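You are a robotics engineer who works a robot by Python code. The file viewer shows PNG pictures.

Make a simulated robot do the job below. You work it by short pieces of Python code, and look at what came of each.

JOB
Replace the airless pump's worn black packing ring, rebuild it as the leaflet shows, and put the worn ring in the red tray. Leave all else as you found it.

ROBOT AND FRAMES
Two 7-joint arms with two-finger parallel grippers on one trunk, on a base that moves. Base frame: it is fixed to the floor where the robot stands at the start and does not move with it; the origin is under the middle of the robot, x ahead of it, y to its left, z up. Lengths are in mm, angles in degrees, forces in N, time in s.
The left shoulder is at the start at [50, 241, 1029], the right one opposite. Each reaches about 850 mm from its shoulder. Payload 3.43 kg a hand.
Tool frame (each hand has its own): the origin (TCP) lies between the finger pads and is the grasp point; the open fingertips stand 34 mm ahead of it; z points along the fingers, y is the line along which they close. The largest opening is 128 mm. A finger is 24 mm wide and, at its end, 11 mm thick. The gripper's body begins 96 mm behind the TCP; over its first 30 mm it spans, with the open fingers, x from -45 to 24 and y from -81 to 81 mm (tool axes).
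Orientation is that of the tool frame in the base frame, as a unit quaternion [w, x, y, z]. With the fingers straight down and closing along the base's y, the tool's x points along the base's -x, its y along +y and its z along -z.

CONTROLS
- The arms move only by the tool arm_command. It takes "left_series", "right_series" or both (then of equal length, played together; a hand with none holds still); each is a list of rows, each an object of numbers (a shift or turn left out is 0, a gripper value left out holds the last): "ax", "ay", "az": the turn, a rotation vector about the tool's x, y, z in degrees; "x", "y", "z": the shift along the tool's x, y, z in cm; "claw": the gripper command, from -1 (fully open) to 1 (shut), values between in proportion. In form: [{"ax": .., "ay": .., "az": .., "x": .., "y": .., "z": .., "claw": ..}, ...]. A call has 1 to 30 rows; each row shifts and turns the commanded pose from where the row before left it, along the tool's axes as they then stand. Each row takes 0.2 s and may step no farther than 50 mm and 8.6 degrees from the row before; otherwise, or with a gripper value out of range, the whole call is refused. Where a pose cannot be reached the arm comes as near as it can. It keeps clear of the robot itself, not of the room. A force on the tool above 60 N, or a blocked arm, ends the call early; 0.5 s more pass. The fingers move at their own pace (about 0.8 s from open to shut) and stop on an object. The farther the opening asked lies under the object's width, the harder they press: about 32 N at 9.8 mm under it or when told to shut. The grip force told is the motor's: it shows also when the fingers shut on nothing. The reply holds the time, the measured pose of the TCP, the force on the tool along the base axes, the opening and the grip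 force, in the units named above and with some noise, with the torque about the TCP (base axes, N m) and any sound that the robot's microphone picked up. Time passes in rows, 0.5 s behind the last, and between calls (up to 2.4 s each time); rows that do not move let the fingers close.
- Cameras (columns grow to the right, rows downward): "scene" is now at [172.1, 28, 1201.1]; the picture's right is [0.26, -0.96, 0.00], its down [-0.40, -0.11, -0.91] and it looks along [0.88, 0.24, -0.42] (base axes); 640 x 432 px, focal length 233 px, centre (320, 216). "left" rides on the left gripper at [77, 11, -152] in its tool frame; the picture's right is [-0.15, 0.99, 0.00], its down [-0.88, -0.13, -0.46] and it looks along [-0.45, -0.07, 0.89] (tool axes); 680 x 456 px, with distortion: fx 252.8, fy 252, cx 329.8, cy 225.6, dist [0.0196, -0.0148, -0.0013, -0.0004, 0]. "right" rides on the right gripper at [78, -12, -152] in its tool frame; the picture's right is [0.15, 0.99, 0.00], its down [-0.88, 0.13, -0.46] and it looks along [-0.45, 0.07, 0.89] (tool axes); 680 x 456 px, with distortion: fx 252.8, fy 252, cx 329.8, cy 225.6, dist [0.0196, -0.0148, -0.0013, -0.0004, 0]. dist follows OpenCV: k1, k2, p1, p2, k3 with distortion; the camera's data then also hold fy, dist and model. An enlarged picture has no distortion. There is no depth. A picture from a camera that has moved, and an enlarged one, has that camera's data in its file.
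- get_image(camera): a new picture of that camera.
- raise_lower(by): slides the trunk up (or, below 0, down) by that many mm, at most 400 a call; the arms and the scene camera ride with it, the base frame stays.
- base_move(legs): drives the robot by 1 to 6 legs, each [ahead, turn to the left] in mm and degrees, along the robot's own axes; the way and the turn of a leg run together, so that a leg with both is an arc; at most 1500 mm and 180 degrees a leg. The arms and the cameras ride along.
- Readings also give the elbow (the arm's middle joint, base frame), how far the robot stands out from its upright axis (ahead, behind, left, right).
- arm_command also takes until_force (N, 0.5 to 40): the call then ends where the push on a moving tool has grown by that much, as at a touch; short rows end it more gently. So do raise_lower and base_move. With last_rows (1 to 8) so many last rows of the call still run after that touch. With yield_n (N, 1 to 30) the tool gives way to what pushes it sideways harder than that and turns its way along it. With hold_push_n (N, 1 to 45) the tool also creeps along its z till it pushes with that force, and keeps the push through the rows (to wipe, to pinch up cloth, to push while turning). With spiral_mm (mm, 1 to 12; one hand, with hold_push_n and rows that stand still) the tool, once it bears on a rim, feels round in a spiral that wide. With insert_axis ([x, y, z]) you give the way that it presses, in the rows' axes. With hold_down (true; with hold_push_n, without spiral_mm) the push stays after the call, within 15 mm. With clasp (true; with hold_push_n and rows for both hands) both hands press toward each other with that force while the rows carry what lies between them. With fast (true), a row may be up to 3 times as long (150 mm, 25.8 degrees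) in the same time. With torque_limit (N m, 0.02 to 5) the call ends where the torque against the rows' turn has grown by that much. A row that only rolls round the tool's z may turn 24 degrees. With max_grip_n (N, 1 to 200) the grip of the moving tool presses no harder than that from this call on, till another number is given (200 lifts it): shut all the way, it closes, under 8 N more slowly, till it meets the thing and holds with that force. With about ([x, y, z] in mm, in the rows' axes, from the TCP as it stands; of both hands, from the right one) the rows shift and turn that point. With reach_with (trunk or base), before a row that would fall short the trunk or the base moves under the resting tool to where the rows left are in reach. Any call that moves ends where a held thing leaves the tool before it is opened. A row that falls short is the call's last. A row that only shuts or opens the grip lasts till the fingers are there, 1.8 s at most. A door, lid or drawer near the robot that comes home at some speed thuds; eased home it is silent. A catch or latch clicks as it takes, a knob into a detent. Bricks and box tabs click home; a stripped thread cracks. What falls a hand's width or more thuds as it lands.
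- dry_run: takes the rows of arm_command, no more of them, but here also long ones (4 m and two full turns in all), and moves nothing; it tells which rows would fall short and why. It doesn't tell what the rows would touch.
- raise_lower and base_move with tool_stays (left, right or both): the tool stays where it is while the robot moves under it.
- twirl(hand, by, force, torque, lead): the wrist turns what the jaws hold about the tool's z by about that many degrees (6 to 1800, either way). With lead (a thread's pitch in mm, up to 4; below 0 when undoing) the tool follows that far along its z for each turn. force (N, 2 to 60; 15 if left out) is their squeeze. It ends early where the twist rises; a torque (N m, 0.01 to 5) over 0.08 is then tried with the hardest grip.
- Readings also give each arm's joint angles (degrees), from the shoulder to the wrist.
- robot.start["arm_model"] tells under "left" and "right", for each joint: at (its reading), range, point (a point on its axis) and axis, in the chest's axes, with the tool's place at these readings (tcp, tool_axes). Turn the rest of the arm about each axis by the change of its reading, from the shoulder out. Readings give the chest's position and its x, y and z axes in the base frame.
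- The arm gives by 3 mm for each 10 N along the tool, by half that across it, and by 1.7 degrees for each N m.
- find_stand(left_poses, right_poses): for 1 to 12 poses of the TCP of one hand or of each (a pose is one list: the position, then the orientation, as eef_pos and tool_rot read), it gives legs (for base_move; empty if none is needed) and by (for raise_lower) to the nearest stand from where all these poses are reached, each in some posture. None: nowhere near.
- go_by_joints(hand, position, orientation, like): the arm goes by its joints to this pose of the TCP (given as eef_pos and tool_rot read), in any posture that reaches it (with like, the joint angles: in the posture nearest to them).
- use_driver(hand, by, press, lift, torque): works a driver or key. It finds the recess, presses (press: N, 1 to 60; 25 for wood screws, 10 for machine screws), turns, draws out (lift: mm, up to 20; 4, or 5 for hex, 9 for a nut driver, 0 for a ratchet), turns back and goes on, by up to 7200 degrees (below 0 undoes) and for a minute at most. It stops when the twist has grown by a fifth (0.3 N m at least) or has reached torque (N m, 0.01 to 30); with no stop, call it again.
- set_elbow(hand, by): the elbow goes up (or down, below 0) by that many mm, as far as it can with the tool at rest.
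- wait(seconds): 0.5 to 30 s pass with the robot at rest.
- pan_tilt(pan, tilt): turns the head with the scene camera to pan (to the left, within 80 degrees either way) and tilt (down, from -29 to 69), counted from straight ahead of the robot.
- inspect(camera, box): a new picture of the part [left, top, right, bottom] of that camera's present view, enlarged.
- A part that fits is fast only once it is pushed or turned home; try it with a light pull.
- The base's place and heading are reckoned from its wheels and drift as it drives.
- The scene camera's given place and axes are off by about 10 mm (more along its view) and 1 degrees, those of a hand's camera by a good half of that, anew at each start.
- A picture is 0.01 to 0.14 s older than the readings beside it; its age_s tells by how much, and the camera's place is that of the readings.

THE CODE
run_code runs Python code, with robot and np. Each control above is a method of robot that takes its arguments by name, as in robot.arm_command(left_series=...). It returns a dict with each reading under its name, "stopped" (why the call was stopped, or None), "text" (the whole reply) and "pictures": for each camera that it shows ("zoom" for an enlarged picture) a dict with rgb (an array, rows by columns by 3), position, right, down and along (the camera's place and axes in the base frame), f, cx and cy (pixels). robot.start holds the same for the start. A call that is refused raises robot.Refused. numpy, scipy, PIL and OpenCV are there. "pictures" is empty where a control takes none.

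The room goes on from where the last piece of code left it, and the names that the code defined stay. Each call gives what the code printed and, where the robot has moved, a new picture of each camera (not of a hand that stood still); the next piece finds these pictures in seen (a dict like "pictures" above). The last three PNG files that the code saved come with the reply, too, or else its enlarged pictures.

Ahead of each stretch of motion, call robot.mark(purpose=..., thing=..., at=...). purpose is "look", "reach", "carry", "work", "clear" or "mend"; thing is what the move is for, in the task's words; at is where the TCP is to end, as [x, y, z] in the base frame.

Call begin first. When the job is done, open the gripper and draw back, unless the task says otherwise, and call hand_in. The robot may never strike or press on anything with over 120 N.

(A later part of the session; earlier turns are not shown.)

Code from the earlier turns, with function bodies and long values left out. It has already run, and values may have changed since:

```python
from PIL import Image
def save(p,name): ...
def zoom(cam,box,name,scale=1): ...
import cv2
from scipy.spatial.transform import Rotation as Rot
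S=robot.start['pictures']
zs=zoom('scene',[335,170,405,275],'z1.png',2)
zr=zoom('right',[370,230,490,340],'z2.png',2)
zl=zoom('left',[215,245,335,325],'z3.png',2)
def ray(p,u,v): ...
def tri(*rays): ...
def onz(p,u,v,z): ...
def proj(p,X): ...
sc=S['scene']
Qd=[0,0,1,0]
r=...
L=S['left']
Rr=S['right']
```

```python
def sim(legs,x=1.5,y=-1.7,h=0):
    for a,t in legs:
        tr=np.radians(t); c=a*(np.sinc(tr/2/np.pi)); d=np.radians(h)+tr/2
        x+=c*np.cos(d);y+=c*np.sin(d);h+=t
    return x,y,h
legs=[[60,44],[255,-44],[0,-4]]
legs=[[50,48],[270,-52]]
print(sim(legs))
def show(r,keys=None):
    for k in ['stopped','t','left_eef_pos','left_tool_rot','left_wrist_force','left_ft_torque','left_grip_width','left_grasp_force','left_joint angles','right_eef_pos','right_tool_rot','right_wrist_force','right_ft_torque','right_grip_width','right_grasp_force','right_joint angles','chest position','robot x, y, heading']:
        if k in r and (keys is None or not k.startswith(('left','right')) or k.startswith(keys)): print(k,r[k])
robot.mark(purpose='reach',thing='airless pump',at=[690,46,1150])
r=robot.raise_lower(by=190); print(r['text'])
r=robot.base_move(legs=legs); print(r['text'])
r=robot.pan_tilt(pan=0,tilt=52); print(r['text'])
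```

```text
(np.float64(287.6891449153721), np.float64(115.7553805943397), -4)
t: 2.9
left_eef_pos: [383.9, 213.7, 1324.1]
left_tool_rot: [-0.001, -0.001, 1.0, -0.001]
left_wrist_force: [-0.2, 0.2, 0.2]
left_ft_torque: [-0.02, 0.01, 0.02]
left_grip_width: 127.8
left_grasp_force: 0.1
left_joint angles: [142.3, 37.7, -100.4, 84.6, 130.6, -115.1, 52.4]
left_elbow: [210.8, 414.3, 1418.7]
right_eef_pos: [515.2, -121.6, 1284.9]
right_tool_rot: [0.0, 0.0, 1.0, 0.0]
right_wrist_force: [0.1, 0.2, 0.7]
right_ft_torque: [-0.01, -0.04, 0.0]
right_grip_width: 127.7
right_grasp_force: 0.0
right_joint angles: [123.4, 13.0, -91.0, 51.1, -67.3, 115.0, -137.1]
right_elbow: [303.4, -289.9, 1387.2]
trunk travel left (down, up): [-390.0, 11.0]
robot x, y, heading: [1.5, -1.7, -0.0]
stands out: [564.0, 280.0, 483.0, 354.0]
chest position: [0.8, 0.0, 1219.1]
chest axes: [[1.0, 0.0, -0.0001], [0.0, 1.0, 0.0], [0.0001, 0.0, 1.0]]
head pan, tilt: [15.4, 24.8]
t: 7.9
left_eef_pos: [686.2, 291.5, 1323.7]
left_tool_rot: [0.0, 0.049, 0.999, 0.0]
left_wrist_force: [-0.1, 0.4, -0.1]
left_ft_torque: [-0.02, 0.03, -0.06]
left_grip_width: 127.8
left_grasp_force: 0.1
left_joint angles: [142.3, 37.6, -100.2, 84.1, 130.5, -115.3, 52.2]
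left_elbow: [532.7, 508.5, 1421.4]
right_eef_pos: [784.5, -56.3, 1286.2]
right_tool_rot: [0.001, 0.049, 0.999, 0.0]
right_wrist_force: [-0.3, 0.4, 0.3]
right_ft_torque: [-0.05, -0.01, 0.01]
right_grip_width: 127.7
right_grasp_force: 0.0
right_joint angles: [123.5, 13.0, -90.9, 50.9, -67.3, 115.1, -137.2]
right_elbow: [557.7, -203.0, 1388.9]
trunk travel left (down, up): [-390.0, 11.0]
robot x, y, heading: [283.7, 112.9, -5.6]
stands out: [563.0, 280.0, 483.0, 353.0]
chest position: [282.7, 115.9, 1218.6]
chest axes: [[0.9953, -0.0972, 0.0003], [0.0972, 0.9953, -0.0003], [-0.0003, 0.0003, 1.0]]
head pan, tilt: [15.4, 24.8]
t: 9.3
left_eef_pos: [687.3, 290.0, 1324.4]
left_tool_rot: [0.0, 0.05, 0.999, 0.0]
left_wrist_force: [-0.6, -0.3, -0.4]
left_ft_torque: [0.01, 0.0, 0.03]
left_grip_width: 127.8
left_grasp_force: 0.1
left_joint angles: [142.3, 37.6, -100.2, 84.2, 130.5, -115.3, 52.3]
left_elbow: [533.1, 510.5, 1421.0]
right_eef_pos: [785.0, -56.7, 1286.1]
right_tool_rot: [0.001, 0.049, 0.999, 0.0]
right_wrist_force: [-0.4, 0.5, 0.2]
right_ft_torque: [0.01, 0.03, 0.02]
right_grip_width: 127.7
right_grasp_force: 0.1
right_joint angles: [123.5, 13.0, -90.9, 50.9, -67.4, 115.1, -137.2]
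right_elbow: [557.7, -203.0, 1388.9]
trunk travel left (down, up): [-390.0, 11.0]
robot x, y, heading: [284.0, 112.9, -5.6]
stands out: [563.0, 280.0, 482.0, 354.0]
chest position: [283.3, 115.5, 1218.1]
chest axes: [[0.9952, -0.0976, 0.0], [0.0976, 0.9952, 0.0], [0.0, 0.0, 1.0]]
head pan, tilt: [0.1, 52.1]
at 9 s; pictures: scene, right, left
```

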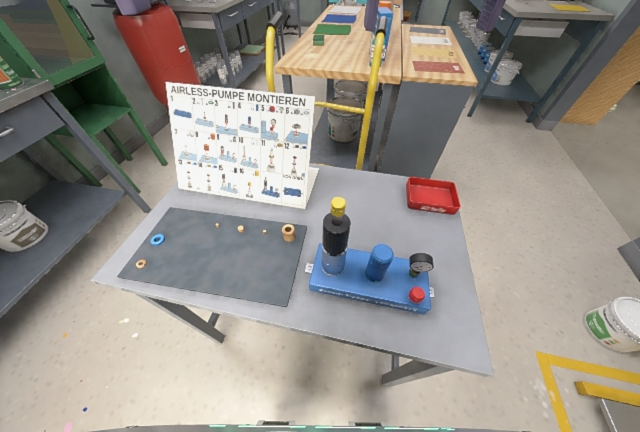

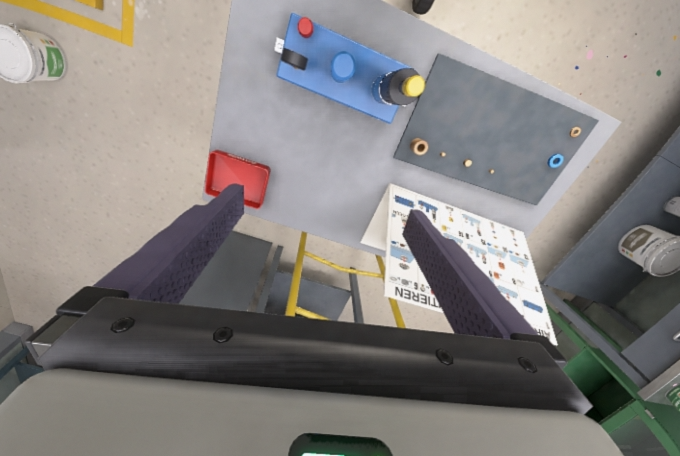

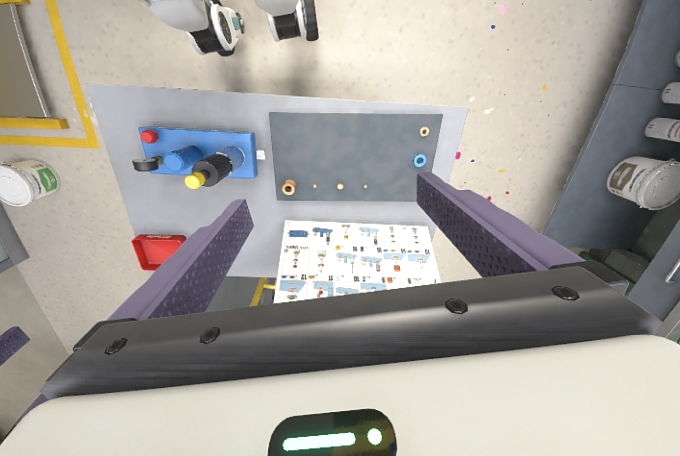

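```python
V1=dict(seen); R1=r
zoom('scene',[170,150,260,205],'z1.png',2)
zoom('left',[370,215,440,262],'z2.png',2)
zoom('left',[280,215,375,275],'z3.png',2);
```

```text
at 9 s; pictures: z1.png, z2.png, z3.png
```

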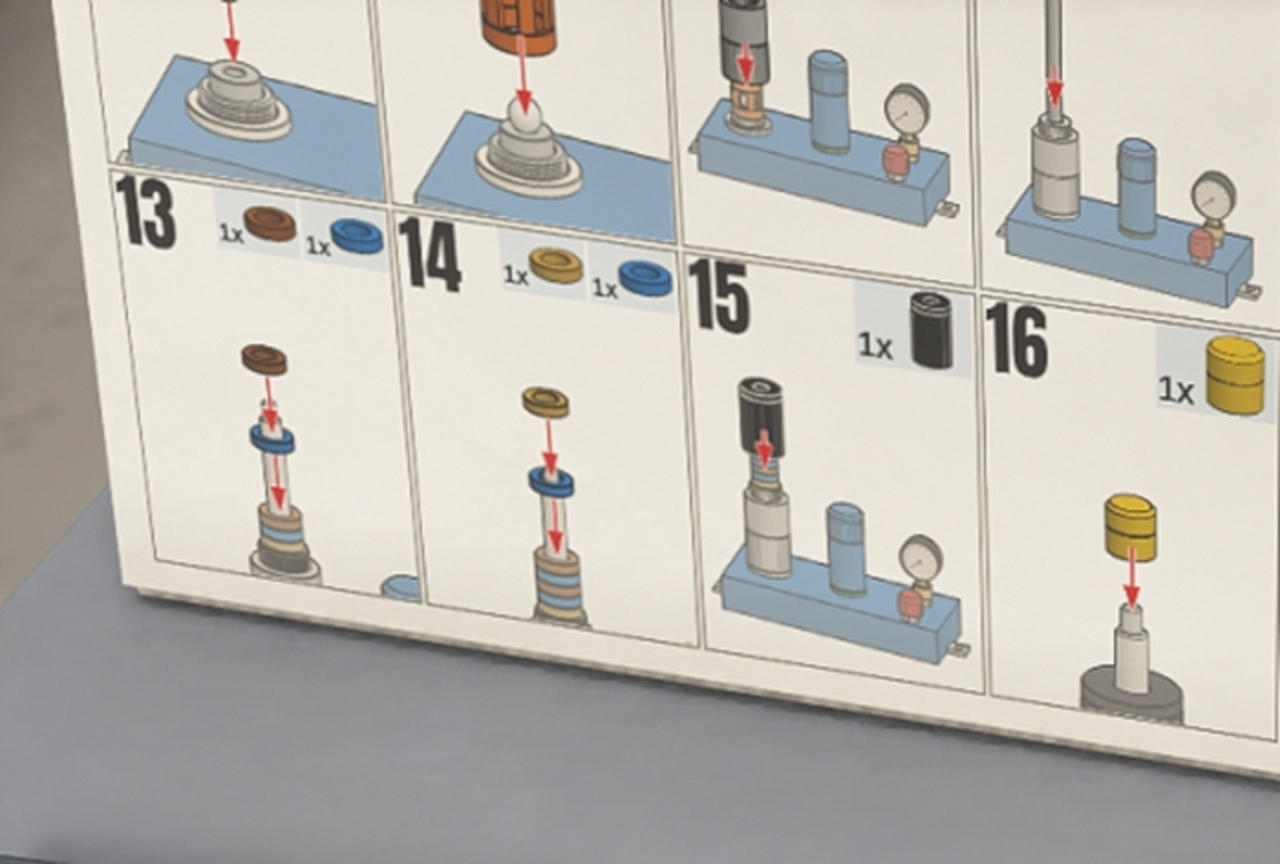

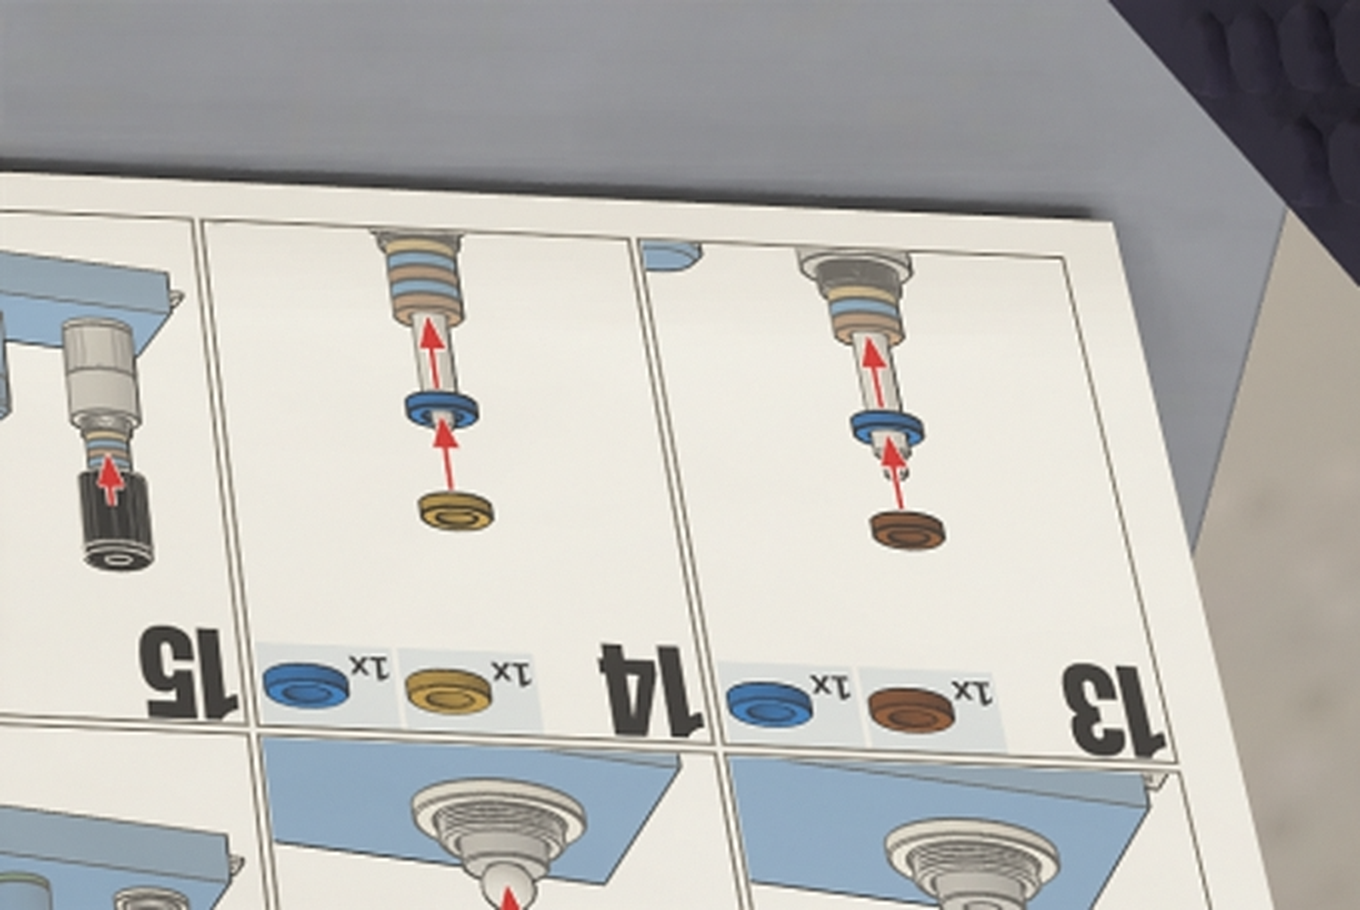

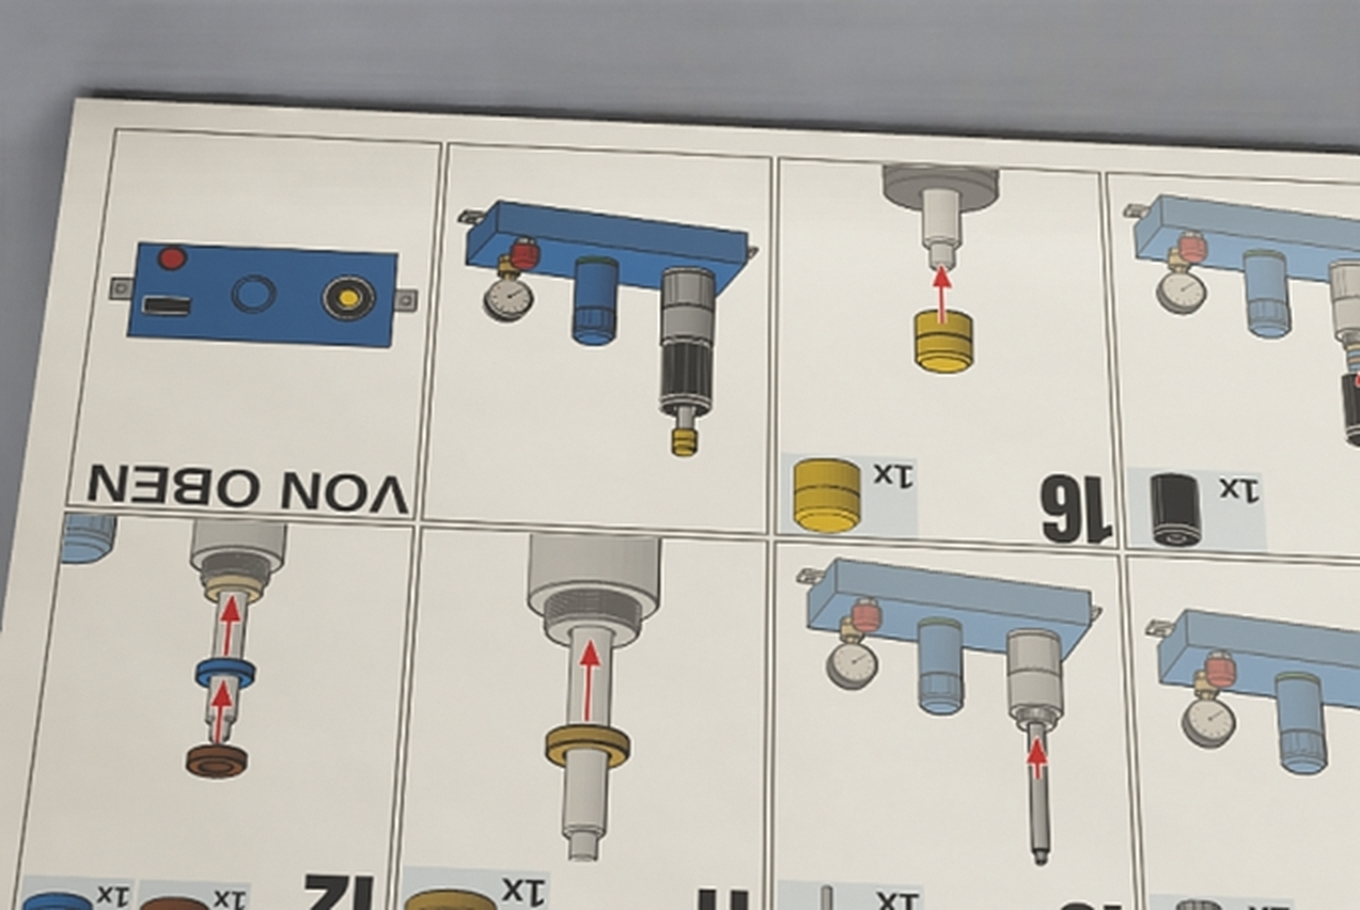

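```python
ps=zoom('scene',[275,192,400,280],'z1.png',2)
pr=zoom('right',[325,45,435,118],'z2.png',2)
pl=zoom('left',[158,130,268,203],'z3.png',2)
for p in (ps,pr,pl): print({a:b for a,b in p.items() if a!='rgb'},p['rgb'].shape)
```

```text
{'position': array([ 436.4,  100.5, 1345.1]), 'right': array([-0.0963, -0.9954,  0.    ]), 'down': array([-0.785 ,  0.076 , -0.6148]), 'along': array([ 0.612 , -0.0592, -0.7887]), 'f': 1144.4, 'cx': 234.1, 'cy': 117.8, 'age_s': 0.027} (432, 640, 3)
{'position': array([ 706.4,  -60.6, 1438. ]), 'right': array([-0.0496,  0.9988, -0.001 ]), 'down': array([0.8887, 0.0446, 0.4564]), 'along': array([ 0.4558,  0.0218, -0.8898]), 'f': 1571.5, 'cx': 29.7, 'cy': 1119.0, 'age_s': 0.027} (455, 680, 3)
{'position': array([ 611.1,  310.1, 1476.8]), 'right': array([ 0.2423,  0.9702, -0.0012]), 'down': array([ 0.8639, -0.2152,  0.4553]), 'along': array([ 0.4415, -0.1114, -0.8904]), 'f': 1575.5, 'cx': 1063.0, 'cy': 594.6, 'age_s': 0.043} (455, 680, 3)
at 9 s; pictures: z1.png, z2.png, z3.png
```

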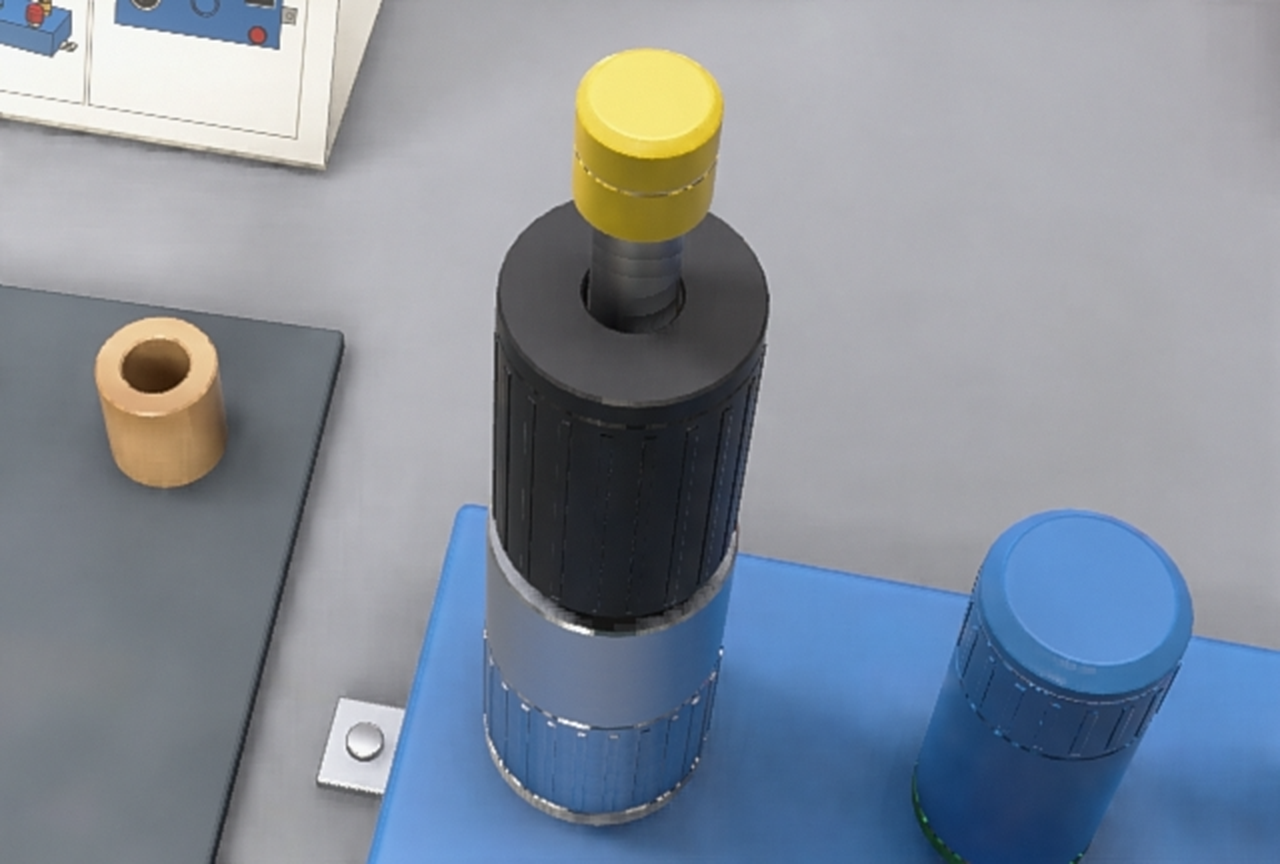

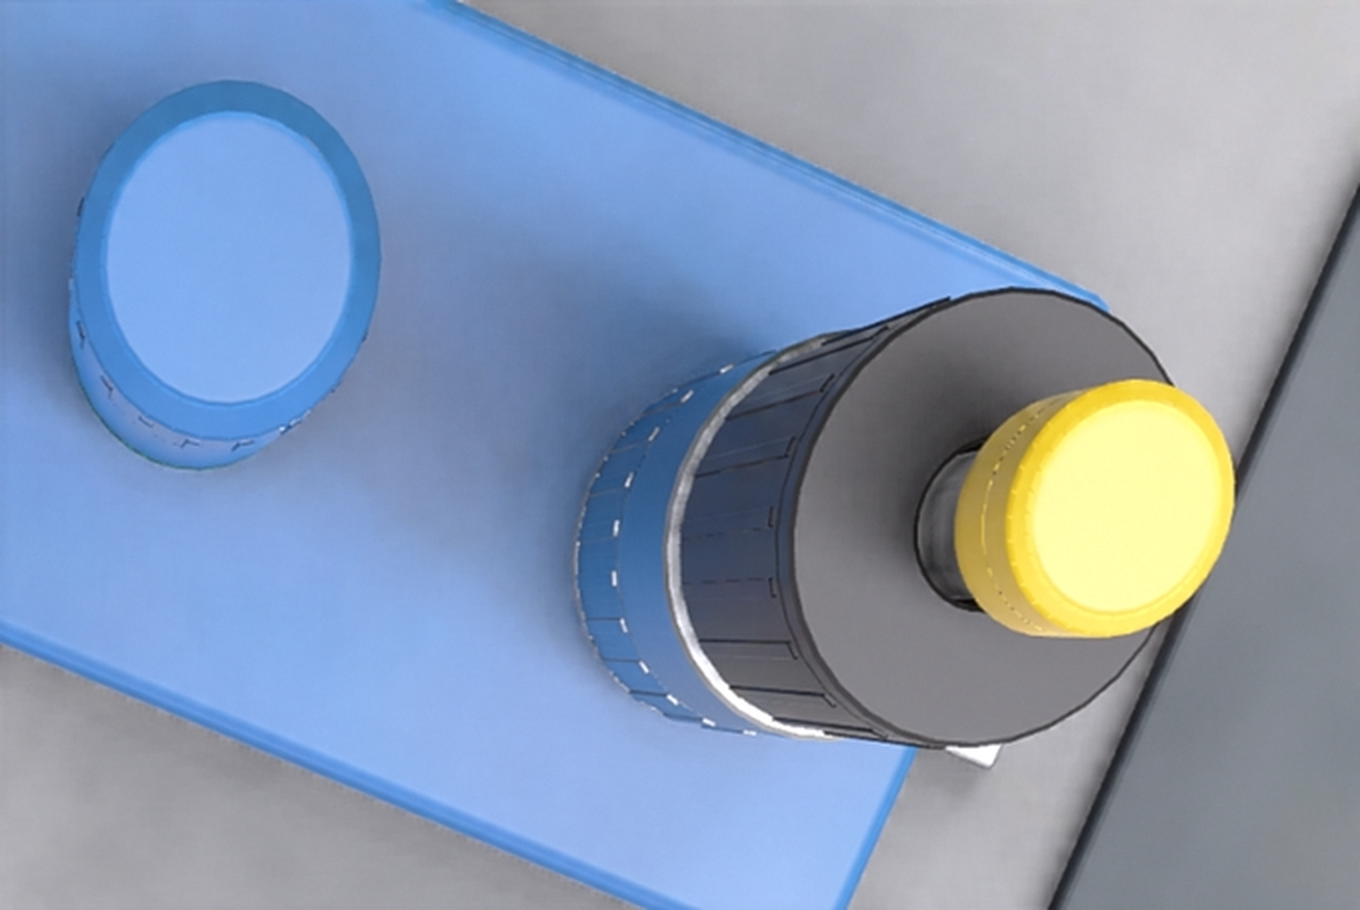

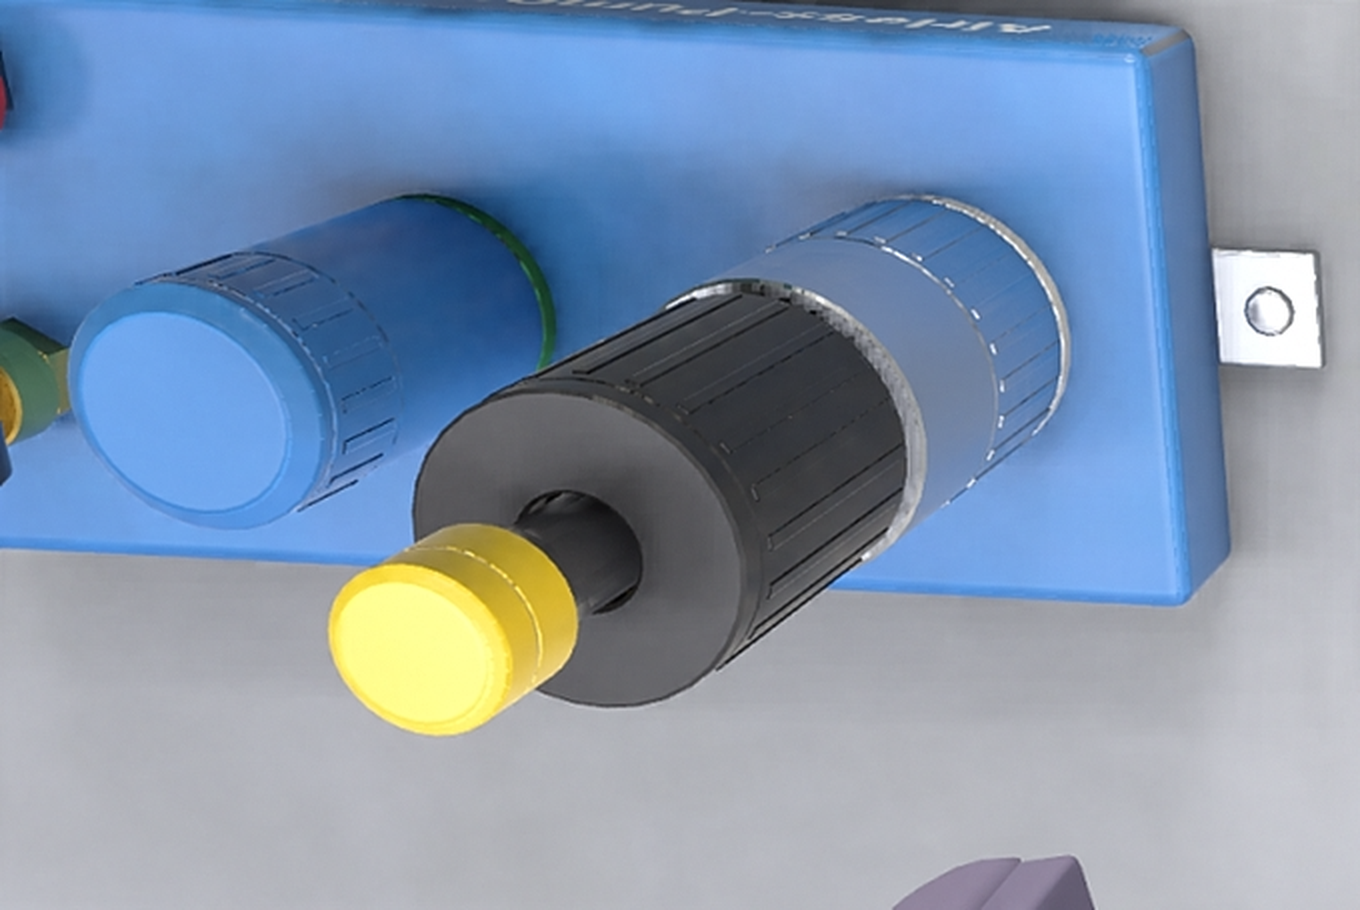

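```python
def Rq(q): return Rot.from_quat([q[1],q[2],q[3],q[0]])
def tool_pts(r,hand,pts): return np.asarray(r[hand+'_eef_pos'])+Rq(r[hand+'_tool_rot']).apply(pts)
def draw(p,name,pts=None,scale=2,lines=None):
    im=np.asarray(p['rgb']).astype(np.uint8)
    im=cv2.resize(im,None,fx=scale,fy=scale,interpolation=cv2.INTER_CUBIC)
    if pts is not None:
        for u,v in proj(p,pts):
            cv2.drawMarker(im,(int(round((u)*scale)),int(round((v)*scale))),(255,0,0),cv2.MARKER_CROSS,10,1)
    if lines is not None:
        for ln in lines:
            q=(proj(p,ln)*scale*16).round().astype(np.int32)
            cv2.polylines(im,[q],False,(0,255,0),1,cv2.LINE_AA,4)
    Image.fromarray(im).save(name)
def zp(cam,box): 
    return robot.inspect(camera=cam,box=[float(b) for b in box])['pictures']['zoom']
tips=[[x,y,34] for x in(-12,12) for y in(-63.9,63.9)]
fl1=zp('left',[170,185,290,265]); fl2=zp('left',[395,160,515,240])
draw(fl1,'z1.png',tool_pts(R1,'left',tips)); draw(fl2,'z2.png',tool_pts(R1,'left',tips))
draw(V1['left'],'z3.png',tool_pts(R1,'left',tips))
```

```text
at 9 s; pictures: z1.png, z2.png, z3.png
```

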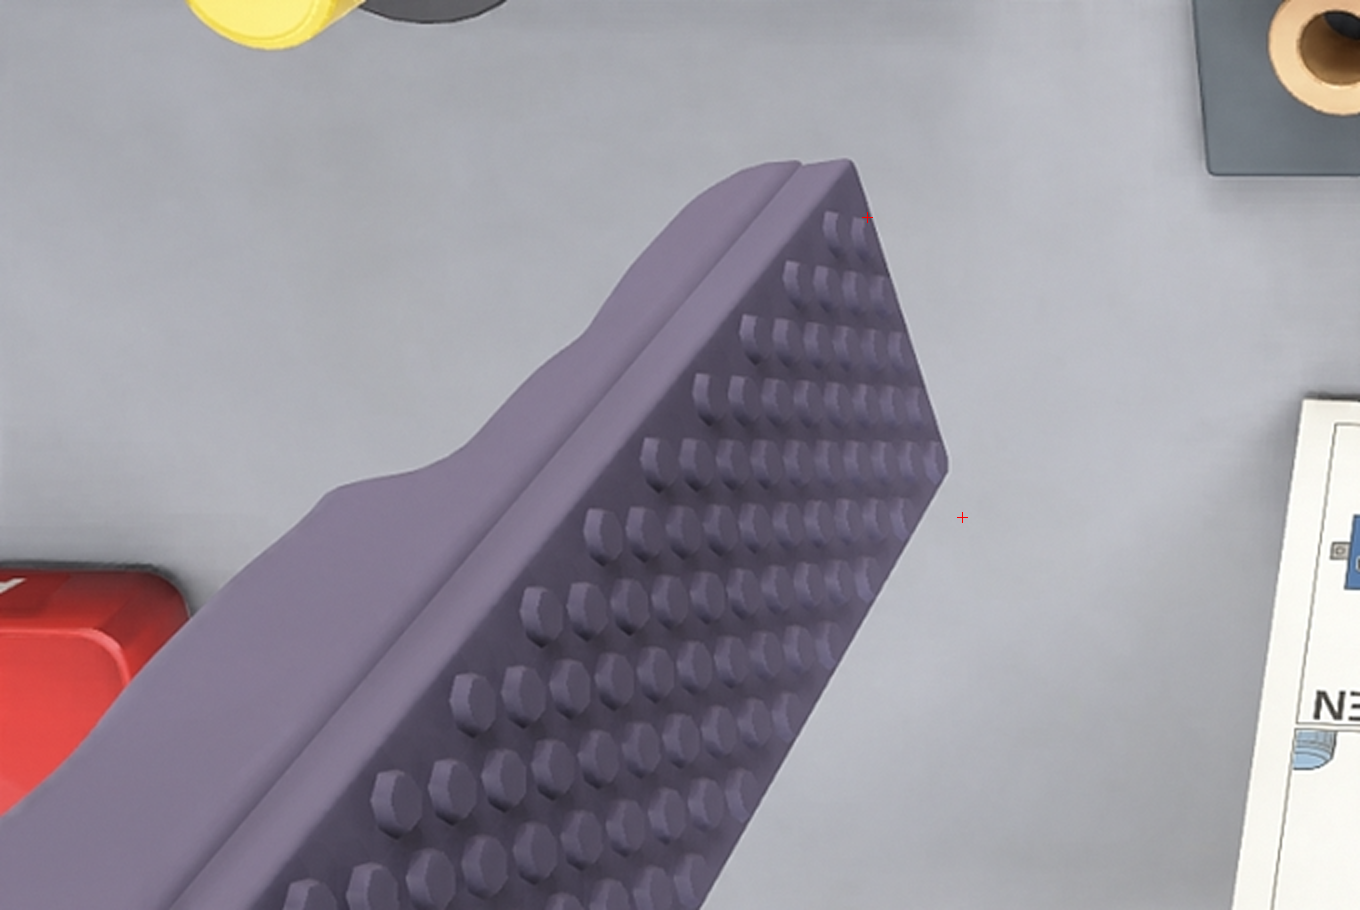

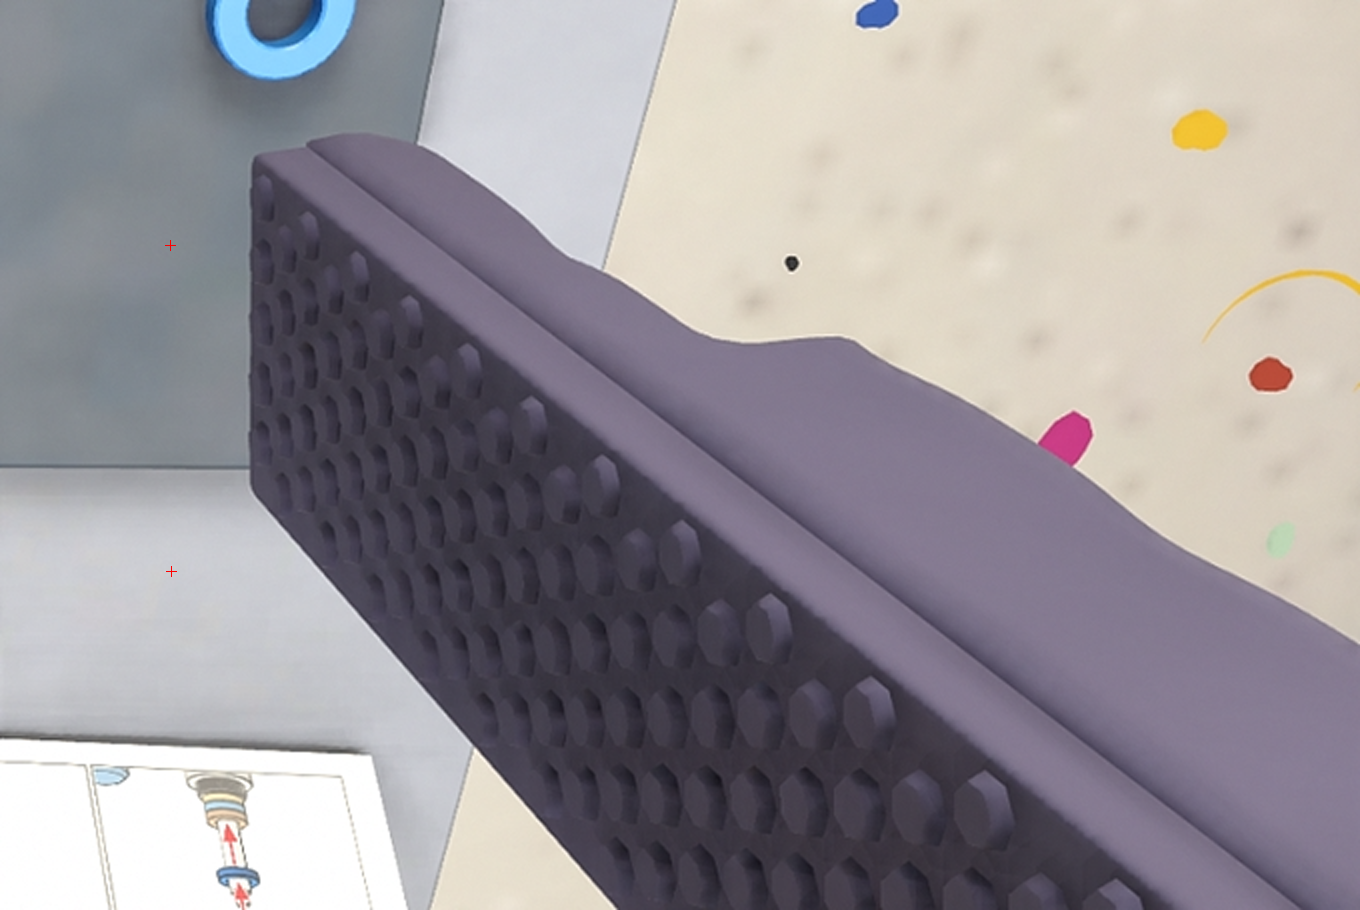

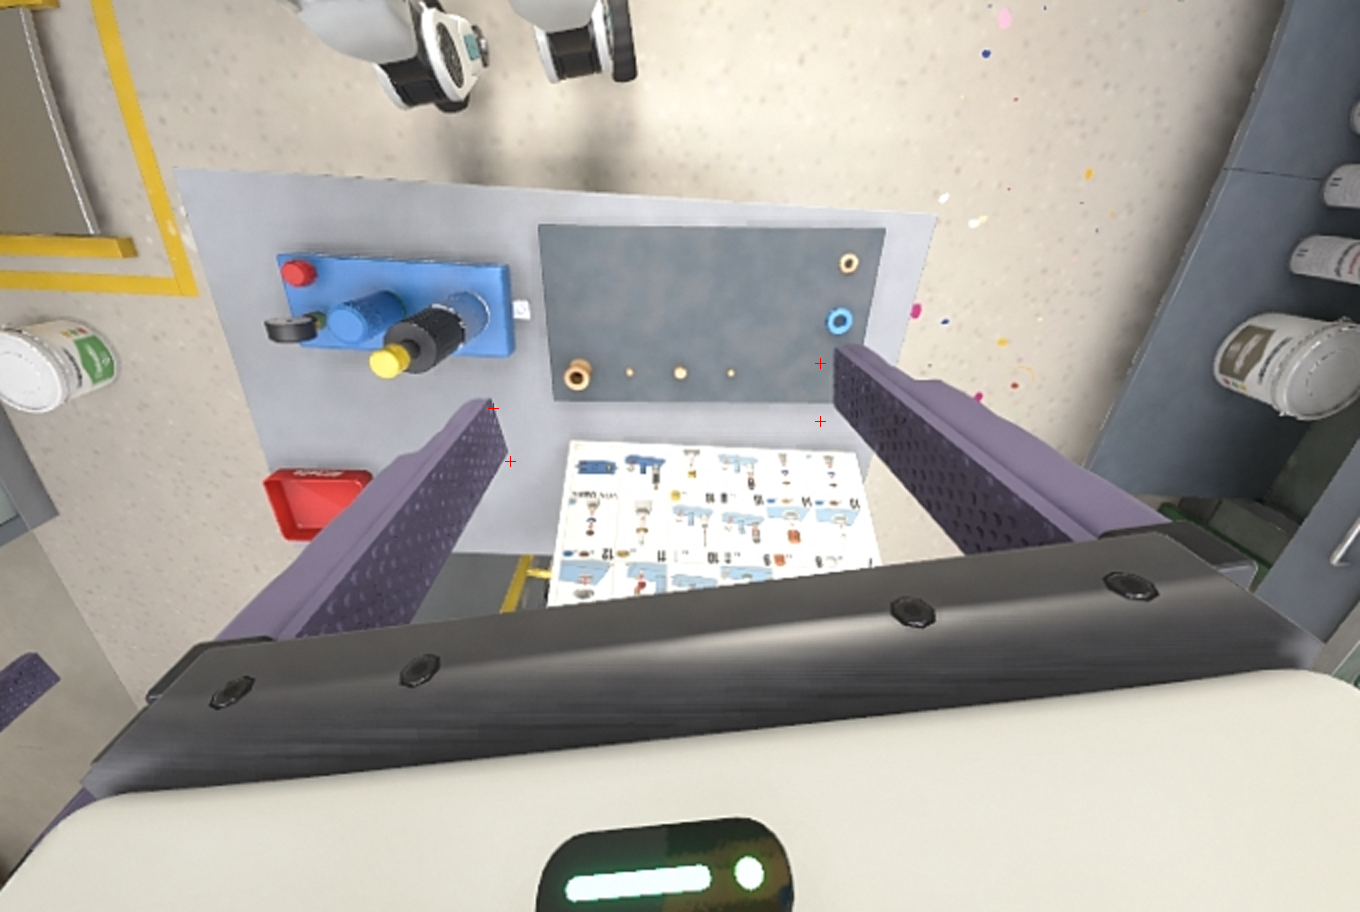

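```python
F={'scene':dict(blue=(157,239),tan=(141,263),peg3=(217,224),peg2=(241,227),peg1=(265,230),tube=(288,229),matNL=(118,276),matFL=(169,207),matFR=(308,225),matNR=(287,306),tabNL=(92,281),tabNR=(493,373),knob=(417,294),lfBL=(178,191),lfBR=(307,208)),
'right':dict(blue=(557,161),tan=(576,132),peg3=(492,172),peg2=(468,163),peg1=(444,154),tube=(421,146),matNL=(600,120),matFL=(537,205),matFR=(394,157),matNR=(438,54),tabNL=(621,122),knob=(305,26),lfBR=(391,184),lfBL=(524,232),tipA=(241,186),tipB=(243,212),tipC=(411,210),tipD=(403,235)),
'left':dict(blue=(419,160),tan=(424,131),peg3=(365,186),peg2=(340,186),peg1=(314,186),tube=(289,188),matNL=(443,114),matFR=(277,200),matNR=(269,112),tabNL=(468,107),tabNR=(88,84),knob=(149,136),lfBR=(285,220),lfBL=(428,226))}
def tile(cam,u,v,half=11,out=260):
    W,H=(640,432) if cam=='scene' else (680,456)
    bw,bh=W/6/2,H/6/2
    cu=min(max(u,bw),W-bw);cv_=min(max(v,bh),H-bh)
    p=zp(cam,[cu-bw,cv_-bh,cu+bw,cv_+bh])
    o,d=ray(V1[cam],u,v); c=proj(p,o+500*d)[0]
    s=out/(2*half*6)
    M=np.array([[s,0,out/2-s*c[0]],[0,s,out/2-s*c[1]]])
    im=cv2.warpAffine(np.asarray(p['rgb']).astype(np.uint8),M,(out,out),flags=cv2.INTER_CUBIC)
    q={k:p[k] for k in p if k!='rgb'}; q['f']=p['f']*s; q['cx']=s*(p['cx']-0.5)+M[0,2]; q['cy']=s*(p['cy']-0.5)+M[1,2]; q['rgb']=im
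    return q
T={}
for i,cam in enumerate(F):
    n=len(F[cam]); M=np.zeros((260*((n+4)//5),1300,3),np.uint8)
    for j,(k,(u,v)) in enumerate(F[cam].items()):
        q=tile(cam,u,v); ox,oy=260*(j%5),260*(j//5); q['off']=(ox,oy); T[cam,k]=q
        im=q['rgb'].copy(); cv2.putText(im,k,(3,16),0,0.6,(255,0,0),1); M[oy:oy+260,ox:ox+260]=im
    Image.fromarray(M).save(f'z{i+1}.png')
```

```text
at 9 s; pictures: z1.png, z2.png, z3.png
```

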